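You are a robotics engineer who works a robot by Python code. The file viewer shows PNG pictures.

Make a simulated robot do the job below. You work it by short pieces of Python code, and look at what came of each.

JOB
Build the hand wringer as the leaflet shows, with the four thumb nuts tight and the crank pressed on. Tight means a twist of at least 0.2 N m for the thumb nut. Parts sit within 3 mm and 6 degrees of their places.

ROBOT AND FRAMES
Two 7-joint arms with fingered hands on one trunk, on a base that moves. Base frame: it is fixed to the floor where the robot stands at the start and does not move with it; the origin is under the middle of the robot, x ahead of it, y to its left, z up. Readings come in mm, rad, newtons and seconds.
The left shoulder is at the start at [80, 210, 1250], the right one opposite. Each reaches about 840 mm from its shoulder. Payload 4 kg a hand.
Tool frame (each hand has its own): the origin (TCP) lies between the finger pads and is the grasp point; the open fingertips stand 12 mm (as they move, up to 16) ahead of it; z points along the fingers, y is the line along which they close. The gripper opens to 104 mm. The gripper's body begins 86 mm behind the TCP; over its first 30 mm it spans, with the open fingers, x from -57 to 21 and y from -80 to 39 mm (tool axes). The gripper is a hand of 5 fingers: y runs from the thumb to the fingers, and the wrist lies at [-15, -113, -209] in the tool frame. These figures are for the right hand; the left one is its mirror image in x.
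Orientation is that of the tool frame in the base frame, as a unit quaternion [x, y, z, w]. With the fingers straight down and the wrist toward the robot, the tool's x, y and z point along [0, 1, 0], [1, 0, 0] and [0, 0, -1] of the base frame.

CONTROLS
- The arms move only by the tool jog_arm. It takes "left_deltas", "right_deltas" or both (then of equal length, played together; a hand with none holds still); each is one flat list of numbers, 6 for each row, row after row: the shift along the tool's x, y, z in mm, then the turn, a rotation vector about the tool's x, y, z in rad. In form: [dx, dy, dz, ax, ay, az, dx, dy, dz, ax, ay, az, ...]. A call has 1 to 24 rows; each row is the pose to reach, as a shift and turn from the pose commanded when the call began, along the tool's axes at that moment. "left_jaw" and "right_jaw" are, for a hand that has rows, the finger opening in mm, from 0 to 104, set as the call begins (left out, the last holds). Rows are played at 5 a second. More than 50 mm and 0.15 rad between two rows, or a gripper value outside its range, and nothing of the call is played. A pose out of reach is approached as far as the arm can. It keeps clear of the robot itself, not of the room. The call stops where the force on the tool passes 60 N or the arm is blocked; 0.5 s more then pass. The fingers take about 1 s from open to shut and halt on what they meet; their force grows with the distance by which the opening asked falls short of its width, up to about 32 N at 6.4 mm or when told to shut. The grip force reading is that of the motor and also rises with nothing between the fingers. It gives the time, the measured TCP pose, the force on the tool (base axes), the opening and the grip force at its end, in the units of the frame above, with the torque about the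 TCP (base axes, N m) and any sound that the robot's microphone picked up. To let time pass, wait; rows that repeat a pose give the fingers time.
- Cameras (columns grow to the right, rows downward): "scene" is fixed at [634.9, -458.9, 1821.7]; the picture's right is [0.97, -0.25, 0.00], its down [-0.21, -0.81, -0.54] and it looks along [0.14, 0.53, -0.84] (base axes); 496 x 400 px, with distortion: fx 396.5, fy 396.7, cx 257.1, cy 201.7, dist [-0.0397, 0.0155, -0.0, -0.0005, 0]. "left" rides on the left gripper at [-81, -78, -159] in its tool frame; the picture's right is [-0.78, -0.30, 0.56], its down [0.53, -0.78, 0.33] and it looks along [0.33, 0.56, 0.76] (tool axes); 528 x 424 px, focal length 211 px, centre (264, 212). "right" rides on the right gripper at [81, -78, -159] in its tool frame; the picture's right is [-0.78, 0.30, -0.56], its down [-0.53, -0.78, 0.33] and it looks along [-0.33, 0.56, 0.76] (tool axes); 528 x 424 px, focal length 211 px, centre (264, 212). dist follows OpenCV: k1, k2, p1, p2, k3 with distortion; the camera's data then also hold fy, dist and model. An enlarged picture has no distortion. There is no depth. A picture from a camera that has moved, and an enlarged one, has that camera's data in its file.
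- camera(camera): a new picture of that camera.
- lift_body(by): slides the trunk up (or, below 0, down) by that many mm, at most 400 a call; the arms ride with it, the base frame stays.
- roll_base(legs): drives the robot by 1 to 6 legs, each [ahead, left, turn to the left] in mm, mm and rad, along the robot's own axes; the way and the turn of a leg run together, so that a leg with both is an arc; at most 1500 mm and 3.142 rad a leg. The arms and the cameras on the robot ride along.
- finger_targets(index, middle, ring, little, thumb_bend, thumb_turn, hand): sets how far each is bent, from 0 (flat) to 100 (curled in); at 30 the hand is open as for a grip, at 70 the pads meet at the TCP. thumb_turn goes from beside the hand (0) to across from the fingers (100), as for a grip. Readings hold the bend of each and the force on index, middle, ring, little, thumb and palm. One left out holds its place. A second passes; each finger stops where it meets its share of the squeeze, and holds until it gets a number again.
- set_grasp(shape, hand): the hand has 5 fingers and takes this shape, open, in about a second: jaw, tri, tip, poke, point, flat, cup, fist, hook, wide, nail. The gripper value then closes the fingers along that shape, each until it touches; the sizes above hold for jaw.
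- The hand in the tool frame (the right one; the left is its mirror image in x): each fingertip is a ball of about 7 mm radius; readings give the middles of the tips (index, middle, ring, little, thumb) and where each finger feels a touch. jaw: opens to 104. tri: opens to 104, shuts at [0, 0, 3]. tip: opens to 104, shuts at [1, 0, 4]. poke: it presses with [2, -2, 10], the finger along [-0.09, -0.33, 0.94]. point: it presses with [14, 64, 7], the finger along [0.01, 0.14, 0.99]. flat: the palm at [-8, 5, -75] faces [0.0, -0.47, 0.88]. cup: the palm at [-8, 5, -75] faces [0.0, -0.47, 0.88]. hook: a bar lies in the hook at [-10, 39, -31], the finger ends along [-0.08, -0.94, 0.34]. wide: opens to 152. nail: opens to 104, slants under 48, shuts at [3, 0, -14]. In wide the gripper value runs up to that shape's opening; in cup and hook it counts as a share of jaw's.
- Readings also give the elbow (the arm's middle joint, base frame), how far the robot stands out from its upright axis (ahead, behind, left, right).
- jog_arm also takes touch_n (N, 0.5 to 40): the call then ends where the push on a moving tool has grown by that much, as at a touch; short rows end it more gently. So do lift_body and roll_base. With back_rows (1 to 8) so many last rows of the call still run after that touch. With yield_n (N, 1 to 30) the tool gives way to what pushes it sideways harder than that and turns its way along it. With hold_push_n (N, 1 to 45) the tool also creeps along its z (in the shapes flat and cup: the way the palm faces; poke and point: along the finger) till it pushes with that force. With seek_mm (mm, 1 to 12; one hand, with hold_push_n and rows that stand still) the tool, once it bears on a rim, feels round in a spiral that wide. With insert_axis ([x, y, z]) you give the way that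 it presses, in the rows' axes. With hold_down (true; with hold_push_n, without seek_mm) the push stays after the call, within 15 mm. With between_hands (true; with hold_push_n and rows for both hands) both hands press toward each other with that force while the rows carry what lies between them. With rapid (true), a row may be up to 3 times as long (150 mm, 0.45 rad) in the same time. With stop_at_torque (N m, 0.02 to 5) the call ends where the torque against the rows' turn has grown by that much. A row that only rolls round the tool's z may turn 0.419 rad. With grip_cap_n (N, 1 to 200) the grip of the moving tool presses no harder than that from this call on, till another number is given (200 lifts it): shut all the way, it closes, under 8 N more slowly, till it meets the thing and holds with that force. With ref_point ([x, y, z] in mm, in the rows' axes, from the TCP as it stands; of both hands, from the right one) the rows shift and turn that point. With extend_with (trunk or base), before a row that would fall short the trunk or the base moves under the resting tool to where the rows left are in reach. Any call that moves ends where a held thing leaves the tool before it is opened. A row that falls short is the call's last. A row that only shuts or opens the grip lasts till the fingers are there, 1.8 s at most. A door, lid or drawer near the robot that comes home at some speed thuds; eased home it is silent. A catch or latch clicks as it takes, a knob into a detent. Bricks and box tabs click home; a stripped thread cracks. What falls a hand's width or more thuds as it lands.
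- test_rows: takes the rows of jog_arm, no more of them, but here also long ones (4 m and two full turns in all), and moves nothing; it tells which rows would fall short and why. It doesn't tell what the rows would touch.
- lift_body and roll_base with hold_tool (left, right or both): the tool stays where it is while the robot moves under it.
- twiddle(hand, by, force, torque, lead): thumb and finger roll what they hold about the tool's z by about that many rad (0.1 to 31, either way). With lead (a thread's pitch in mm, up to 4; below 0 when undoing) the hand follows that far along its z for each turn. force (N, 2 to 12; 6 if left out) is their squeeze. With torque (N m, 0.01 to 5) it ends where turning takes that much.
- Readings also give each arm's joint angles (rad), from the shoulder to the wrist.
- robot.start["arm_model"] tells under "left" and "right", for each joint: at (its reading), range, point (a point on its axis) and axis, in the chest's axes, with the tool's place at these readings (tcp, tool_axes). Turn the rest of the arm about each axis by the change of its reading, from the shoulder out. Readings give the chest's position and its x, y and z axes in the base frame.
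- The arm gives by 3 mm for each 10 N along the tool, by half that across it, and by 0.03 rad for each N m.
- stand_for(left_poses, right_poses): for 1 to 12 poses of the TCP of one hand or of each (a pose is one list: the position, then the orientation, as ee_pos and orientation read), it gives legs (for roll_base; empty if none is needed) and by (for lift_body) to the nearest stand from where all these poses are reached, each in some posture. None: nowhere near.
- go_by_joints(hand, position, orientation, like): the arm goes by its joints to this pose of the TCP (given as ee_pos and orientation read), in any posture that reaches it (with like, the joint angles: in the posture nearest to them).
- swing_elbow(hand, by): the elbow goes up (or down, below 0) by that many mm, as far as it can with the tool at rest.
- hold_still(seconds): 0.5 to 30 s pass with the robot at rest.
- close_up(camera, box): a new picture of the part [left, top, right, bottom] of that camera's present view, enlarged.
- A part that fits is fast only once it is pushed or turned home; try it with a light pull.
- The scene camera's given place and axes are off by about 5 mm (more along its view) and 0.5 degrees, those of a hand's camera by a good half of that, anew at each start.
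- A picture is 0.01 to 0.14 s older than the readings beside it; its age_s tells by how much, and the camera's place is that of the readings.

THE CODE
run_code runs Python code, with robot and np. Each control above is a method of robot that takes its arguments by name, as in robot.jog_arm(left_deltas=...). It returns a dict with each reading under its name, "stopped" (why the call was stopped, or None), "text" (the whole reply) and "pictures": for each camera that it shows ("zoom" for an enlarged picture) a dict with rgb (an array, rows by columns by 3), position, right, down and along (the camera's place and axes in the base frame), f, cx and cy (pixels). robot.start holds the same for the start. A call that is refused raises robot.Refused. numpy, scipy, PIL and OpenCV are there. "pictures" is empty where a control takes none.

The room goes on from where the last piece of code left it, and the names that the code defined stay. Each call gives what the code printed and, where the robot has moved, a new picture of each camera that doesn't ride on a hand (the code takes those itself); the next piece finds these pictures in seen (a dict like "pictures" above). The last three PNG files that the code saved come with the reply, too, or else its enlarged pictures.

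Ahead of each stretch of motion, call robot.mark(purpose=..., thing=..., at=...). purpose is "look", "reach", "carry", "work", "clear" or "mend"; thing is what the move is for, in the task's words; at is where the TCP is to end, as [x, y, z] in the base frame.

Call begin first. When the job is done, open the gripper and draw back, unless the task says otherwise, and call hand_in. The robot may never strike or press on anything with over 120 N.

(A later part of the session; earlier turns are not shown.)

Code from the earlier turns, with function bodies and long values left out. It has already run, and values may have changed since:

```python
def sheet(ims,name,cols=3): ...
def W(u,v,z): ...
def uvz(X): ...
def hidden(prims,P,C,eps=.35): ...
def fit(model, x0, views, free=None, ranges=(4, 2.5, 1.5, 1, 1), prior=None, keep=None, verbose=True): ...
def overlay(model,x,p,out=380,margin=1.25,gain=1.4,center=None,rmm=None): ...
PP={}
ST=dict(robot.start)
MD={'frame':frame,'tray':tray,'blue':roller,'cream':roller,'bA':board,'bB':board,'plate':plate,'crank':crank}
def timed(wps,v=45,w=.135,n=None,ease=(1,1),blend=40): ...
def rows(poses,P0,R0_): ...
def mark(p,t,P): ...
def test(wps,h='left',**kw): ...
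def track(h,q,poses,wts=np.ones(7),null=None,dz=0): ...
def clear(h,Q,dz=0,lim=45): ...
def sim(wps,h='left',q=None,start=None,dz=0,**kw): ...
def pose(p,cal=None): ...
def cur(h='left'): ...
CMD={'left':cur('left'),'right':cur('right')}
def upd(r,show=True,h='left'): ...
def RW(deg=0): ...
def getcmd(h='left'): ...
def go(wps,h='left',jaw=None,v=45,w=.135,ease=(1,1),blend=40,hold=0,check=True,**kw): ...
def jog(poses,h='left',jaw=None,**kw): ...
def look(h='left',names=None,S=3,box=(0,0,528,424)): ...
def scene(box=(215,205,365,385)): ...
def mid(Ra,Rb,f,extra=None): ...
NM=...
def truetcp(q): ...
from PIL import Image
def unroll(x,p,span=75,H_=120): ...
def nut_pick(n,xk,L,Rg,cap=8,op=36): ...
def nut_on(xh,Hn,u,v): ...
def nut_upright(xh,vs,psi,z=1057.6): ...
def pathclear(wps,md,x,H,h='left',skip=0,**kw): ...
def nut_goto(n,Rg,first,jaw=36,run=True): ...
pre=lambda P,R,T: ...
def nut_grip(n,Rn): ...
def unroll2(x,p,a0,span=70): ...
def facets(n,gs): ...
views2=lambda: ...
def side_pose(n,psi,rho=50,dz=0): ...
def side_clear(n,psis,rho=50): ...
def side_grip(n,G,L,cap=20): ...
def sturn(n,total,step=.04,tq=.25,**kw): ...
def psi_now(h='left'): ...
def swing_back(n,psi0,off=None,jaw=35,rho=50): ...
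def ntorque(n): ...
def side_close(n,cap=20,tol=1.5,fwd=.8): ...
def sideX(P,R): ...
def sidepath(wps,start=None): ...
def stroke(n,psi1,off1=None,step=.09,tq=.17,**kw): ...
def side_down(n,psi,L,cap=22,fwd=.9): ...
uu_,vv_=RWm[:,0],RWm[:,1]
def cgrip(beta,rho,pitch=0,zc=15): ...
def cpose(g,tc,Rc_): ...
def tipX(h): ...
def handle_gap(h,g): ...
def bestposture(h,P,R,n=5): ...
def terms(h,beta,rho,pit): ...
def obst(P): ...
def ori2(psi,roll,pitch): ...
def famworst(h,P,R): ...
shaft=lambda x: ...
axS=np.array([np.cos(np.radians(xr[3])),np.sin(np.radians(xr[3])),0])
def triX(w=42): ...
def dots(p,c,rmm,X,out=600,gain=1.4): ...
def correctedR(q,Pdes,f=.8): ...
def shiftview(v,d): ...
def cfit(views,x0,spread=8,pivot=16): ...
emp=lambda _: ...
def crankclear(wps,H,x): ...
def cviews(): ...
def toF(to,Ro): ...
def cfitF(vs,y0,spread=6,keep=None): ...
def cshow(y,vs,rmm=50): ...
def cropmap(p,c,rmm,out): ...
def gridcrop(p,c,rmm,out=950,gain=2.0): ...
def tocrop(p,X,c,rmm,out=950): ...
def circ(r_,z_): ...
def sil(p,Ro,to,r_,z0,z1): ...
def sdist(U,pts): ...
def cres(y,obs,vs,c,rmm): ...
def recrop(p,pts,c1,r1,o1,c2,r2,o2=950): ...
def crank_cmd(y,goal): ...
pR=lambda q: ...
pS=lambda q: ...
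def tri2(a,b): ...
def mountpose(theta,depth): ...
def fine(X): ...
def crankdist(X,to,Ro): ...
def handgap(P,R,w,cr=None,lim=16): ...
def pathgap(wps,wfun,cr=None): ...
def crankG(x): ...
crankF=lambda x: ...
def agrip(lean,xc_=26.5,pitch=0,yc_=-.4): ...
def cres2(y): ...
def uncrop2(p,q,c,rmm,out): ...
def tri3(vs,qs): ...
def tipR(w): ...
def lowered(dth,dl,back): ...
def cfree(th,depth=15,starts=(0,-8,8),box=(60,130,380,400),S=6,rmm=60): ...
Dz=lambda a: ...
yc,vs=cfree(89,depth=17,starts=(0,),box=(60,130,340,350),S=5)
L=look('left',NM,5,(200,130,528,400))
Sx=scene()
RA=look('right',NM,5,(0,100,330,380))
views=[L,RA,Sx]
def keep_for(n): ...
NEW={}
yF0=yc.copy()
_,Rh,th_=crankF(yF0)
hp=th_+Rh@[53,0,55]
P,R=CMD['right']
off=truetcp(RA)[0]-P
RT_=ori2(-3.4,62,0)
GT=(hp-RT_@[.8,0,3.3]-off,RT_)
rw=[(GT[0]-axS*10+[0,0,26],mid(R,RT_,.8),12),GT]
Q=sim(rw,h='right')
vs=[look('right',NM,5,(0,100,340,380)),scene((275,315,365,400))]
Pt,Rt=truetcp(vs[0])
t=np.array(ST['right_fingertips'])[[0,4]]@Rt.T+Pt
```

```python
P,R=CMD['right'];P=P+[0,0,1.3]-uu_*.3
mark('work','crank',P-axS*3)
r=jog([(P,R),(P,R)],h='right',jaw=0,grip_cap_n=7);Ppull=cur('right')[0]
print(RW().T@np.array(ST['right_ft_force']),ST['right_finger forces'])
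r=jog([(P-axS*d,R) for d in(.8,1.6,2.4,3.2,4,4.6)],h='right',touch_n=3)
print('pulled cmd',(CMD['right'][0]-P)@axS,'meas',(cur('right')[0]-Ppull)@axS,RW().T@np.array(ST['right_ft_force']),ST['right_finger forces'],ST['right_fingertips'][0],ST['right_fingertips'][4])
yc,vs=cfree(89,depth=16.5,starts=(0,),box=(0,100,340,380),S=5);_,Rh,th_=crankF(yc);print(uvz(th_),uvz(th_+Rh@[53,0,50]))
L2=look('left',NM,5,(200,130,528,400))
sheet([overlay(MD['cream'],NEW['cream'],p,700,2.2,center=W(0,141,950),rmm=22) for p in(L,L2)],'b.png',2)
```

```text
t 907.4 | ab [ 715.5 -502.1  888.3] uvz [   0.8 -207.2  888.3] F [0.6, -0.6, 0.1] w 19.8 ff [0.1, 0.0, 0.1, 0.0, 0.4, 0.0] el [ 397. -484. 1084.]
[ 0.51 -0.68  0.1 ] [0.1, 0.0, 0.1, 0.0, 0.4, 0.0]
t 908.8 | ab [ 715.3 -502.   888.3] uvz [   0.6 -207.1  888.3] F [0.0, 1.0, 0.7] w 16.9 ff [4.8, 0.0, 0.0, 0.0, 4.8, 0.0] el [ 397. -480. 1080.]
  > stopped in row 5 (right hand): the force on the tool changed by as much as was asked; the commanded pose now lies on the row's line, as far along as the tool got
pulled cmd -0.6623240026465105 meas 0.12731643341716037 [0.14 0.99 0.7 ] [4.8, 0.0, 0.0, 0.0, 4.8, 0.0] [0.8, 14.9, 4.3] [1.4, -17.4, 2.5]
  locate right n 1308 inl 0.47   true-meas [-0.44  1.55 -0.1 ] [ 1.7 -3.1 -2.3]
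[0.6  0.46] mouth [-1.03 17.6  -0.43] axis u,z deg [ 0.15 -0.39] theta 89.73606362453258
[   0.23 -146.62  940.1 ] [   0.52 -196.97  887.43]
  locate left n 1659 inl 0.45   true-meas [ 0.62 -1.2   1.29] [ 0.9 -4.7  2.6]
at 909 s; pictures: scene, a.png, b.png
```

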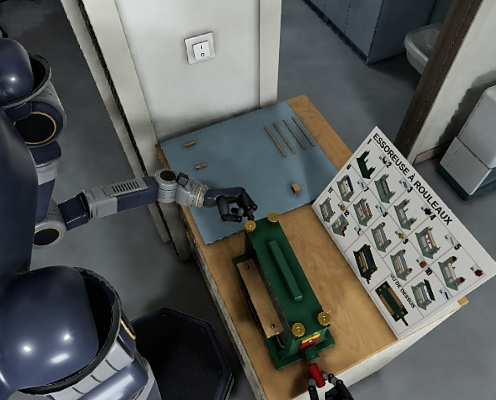

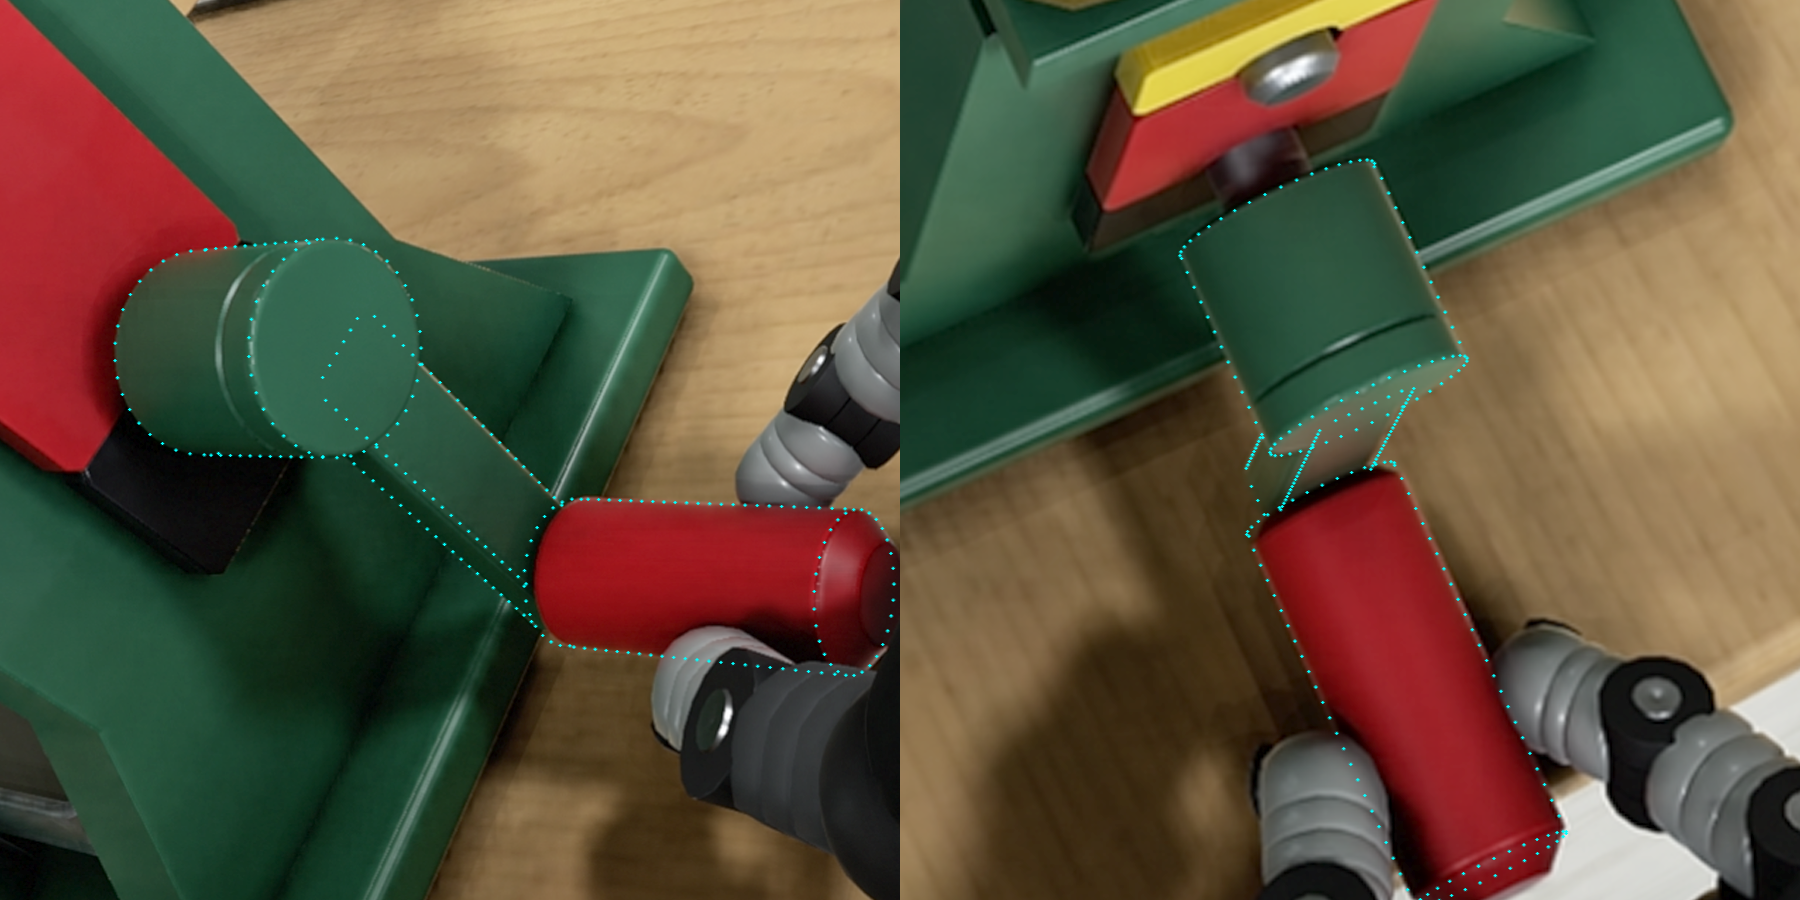

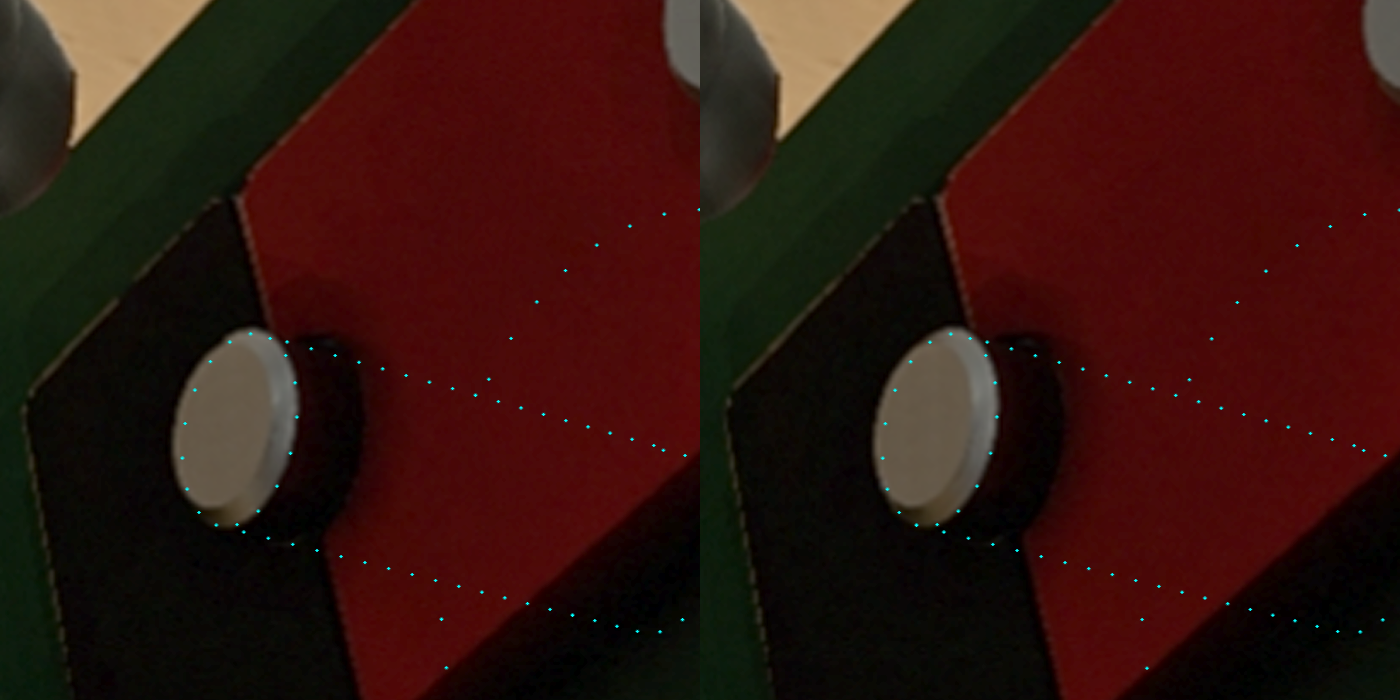

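```python
P,R=CMD['right'];Pl0,Rl0=CMD['left']
rw=[(P-axS*3+[0,0,2],R,1),(P-axS*40+[0,0,28],R,20),(P-axS*125+[0,0,105]-uu_*10,ori2(-3.4,50,0))]
lw=[(Pl0+vv_*40+[0,0,15],Rl0,20),(Pl0+vv_*115-uu_*45+[0,0,65],ori2(-3.6,-58,20))]
pr_=[(P,R)]+timed([(P,R)]+rw,v=28);pl_=timed([(Pl0,Rl0)]+lw,v=28);N=max(len(pr_),len(pl_));PR_=pr_+[pr_[-1]]*(N-len(pr_));PL_=pl_+[pl_[-1]]*(N-len(pl_))
Ql=track('left',ST['left_joint angles'],PL_);Qr=track('right',ST['right_joint angles'],PR_);c1=clear('left',Ql,lim=60);c2=clear('right',Qr,lim=60)
a_=dict(left_deltas=rows(PL_,*CMD['left']),right_deltas=rows(PR_,*CMD['right']))
t=robot.test_rows(**a_)['text'];print(N,t.split('\n')[0])
if 'short' not in t and min(c1,c2)>15:
    mark('clear','crank',PR_[-1][0])
    r=upd(robot.jog_arm(**a_,right_jaw=80.),h='right')
    mark('clear','frame',PL_[-1][0])
    r=upd(robot.set_grasp(shape='jaw',hand='left'))
    CMD['left']=getcmd('left');CMD['right']=getcmd('right')
    RA=look('right',NM,5,(0,20,330,330));L=look('left',NM,4,(200,100,528,400));Sx=scene((215,195,365,400))
    y=fit(crankF,yc,[RA,Sx],ranges=(2,1.2,.8),verbose=False);_,Rh,th_=crankF(y)
    print('mouth',uvz(th_),'handle',uvz(th_+Rh@[53,0,50]),'axis',np.degrees(RW().T@(-Rh[:,2]-axS))[[0,2]],'theta',np.degrees(np.arctan2(-Rh[2,0],Rh[:,0]@uu_)))
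    Image.fromarray(Sx['rgb']).save('a.png');Image.fromarray((255*(L['rgb']/255.)**(1/1.4)).astype(np.uint8)).save('b.png');Image.fromarray((255*(RA['rgb']/255.)**(1/1.3)).astype(np.uint8)).save('c.png')
```

```text
left clear: {'wrist/table': (48, 0)} mg 0.69(j4,row 9) end 0.69 el [ 268.    7. 1092.]
  right clear: {} mg 0.36(j6,row 9) end 0.36 el [ 394. -548. 1108.]
10 every row is in reach
t 911.3 | ab [ 698.1 -626.2  993.8] uvz [  -8.7 -332.2  993.8] F [0.3, -0.4, 0.1] w 82.5 ff [0.0, 0.0, 0.0, 0.0, 0.1, 0.0] el [ 390. -551. 1114.]
t 912.2 | ab [ 696.2    2.7 1025.1] uvz [ -50.3  295.3 1025.1] F [0.3, 0.6, 0.6] w 96.9 ff [0.0, 0.0, 0.0, 0.2, 0.0, 0.1] el [ 268.    3. 1095.]
  locate right n 1498 inl 0.46   true-meas [-0.01  0.84  0.23] [ 1.  -5.8 -1.2]
  locate left n 1708 inl 0.37   true-meas [ 1.43 -0.55  1.  ] [ 3.  -6.2  0.3]
mouth [   0.   -146.62  940.26] handle [   1.7  -196.68  887.34] axis [-0.05 -0.06] theta 88.40003558090562
at 912 s; pictures: scene, a.png, b.png, c.png
```

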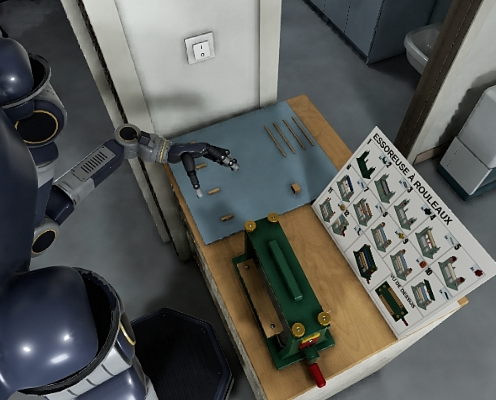

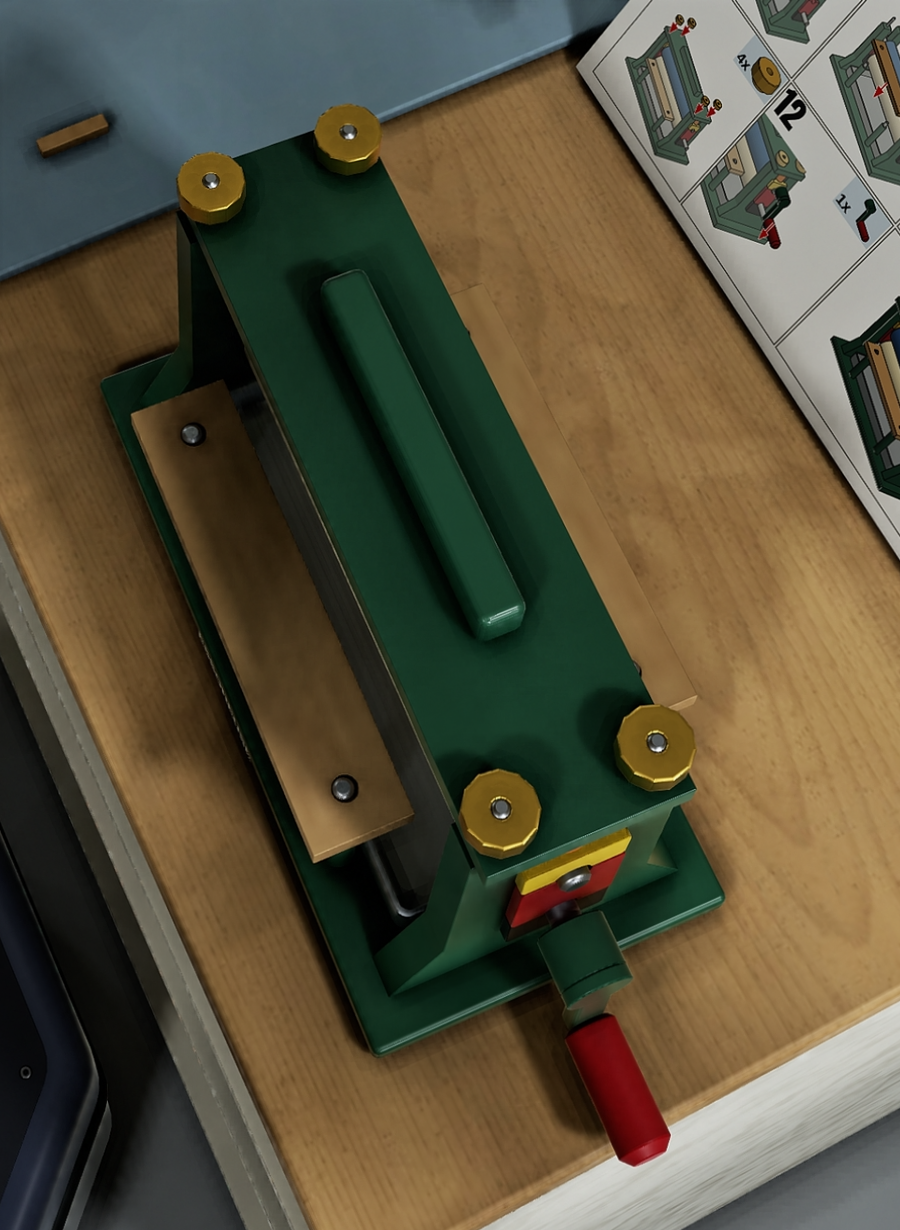

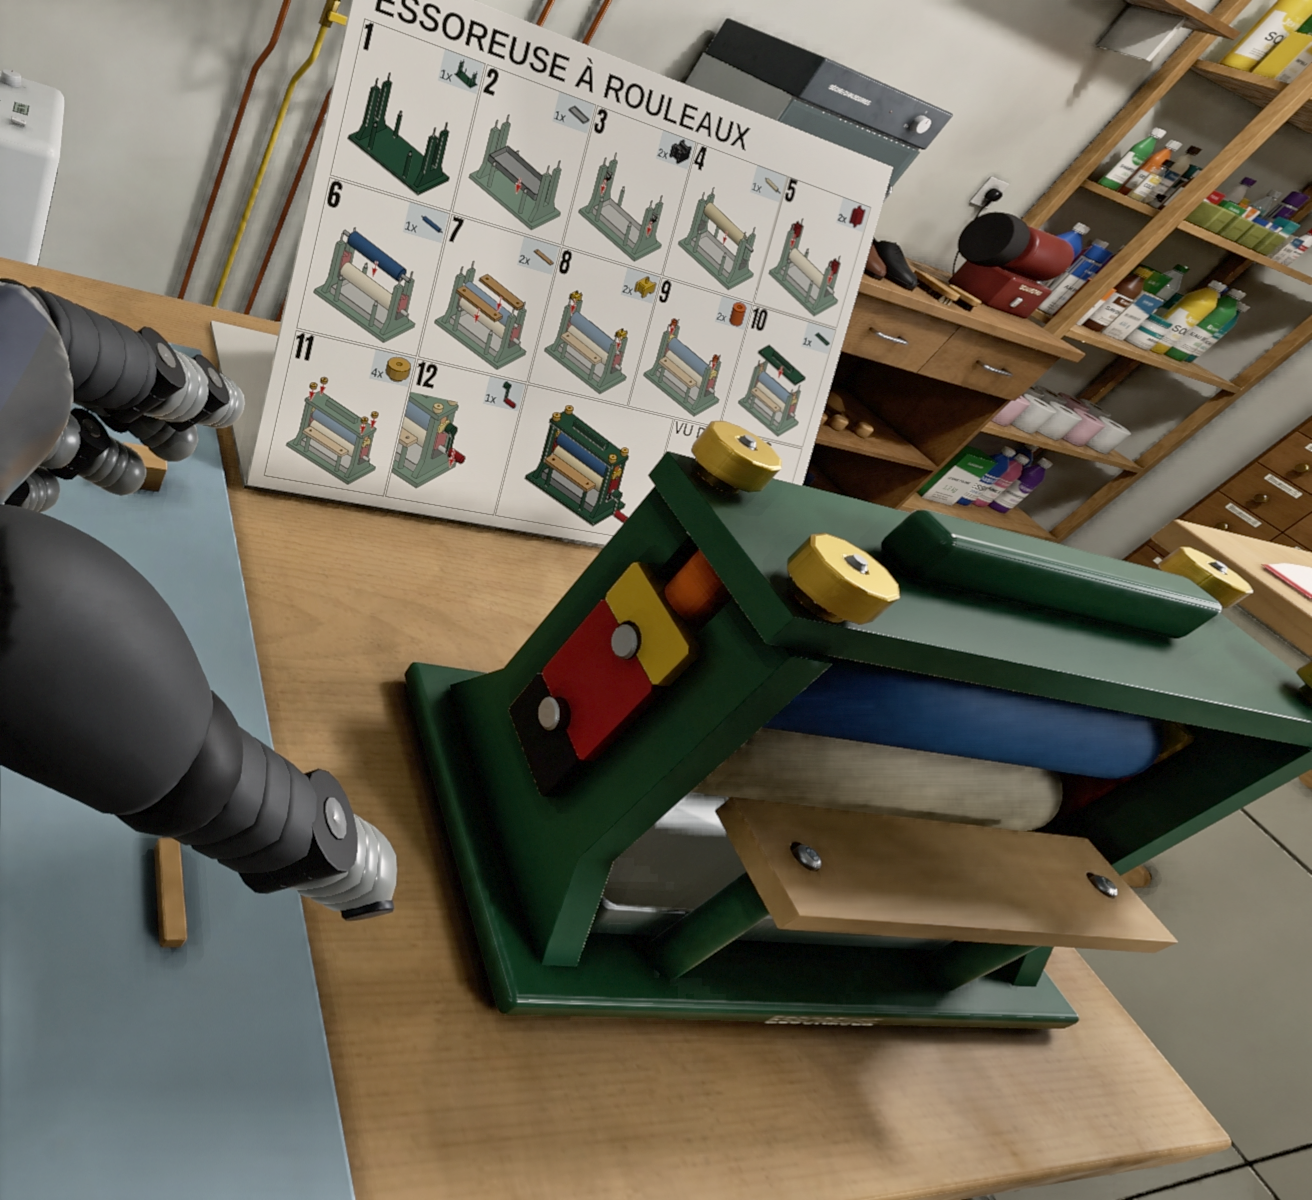

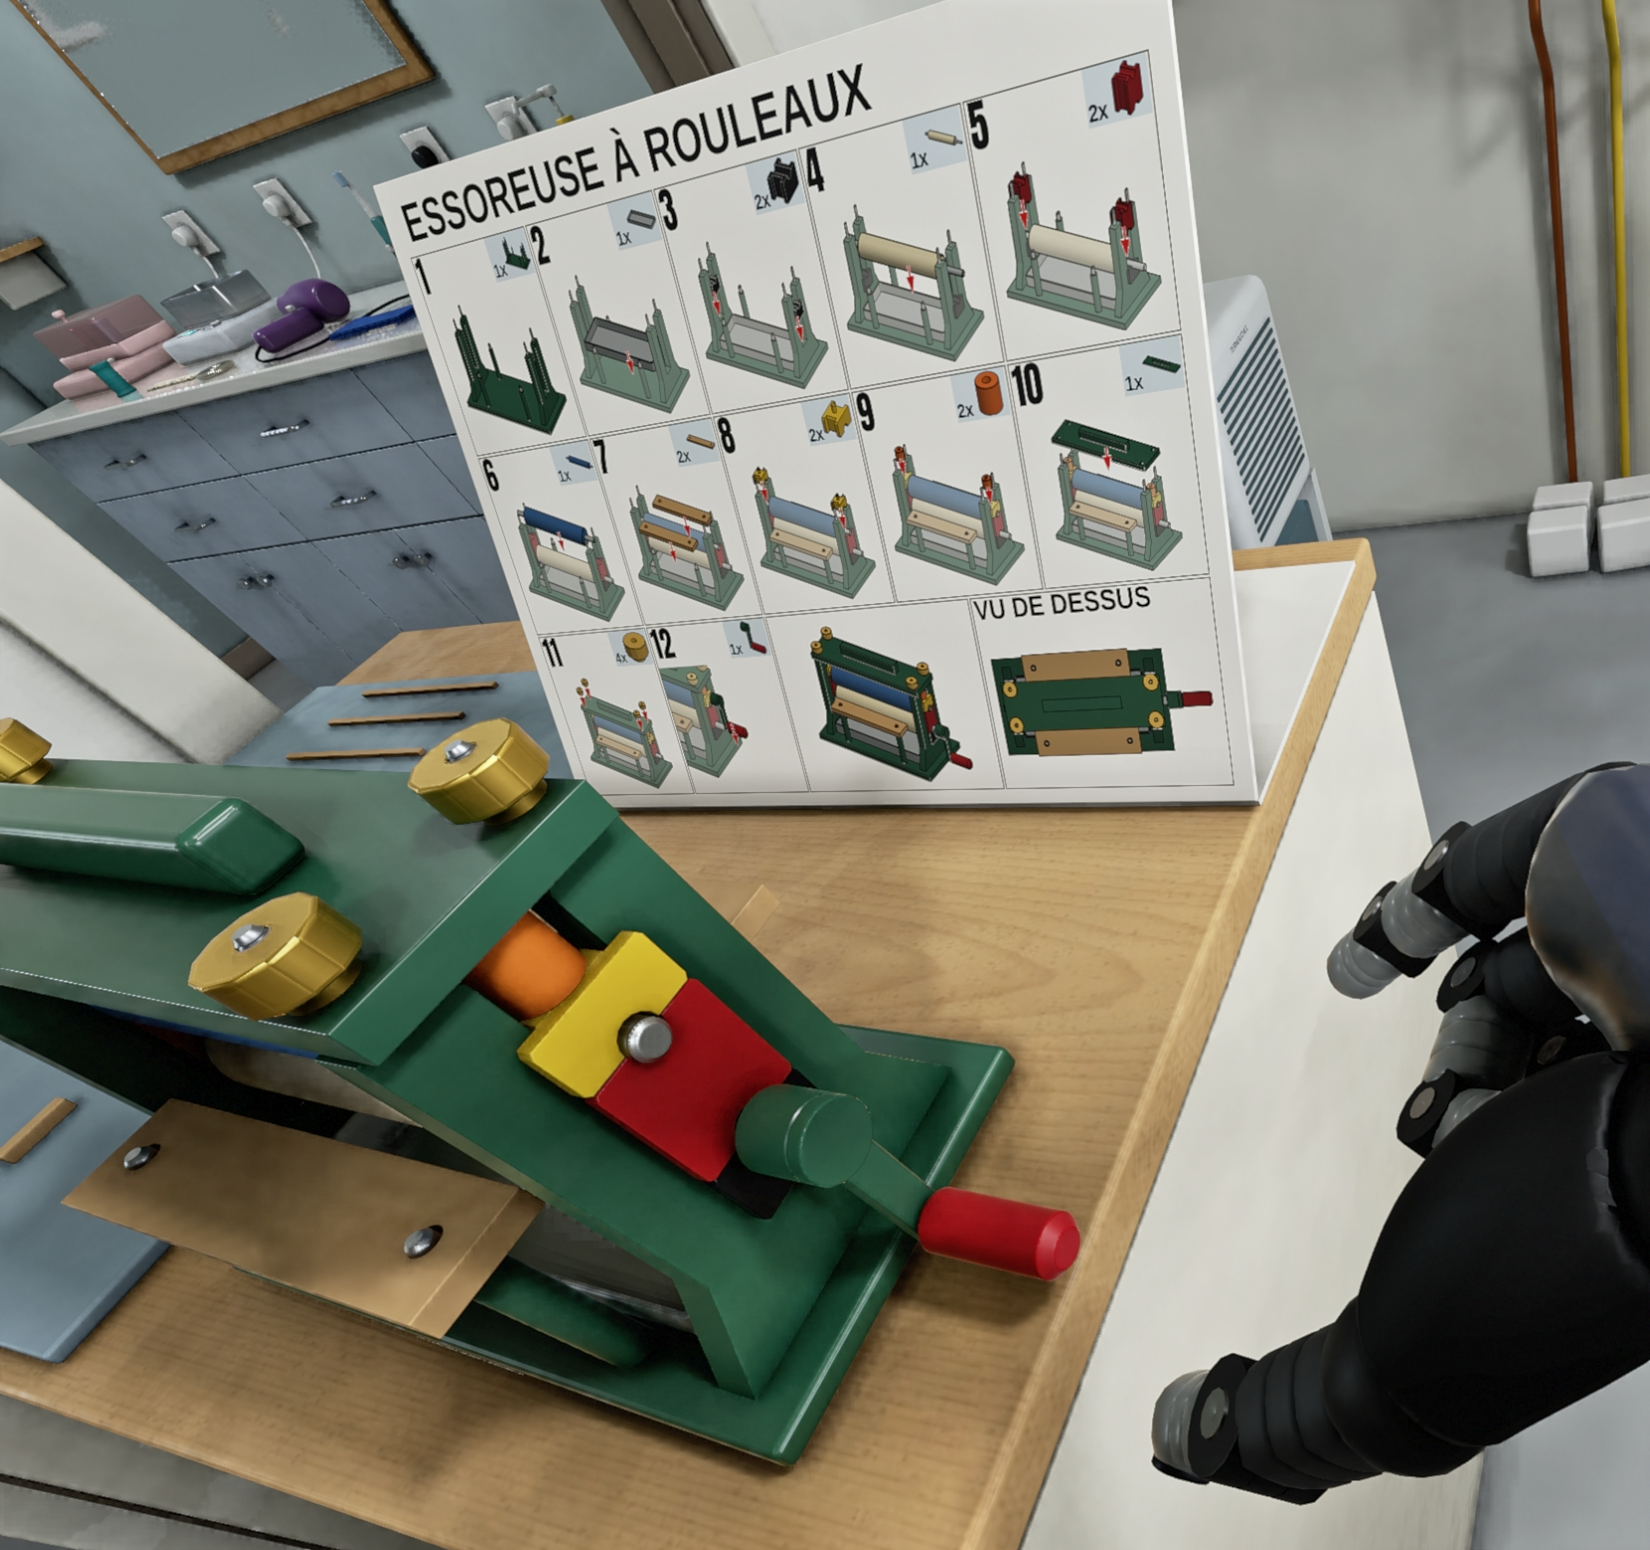

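Request:
hand_in()

```text
Handed in.
```

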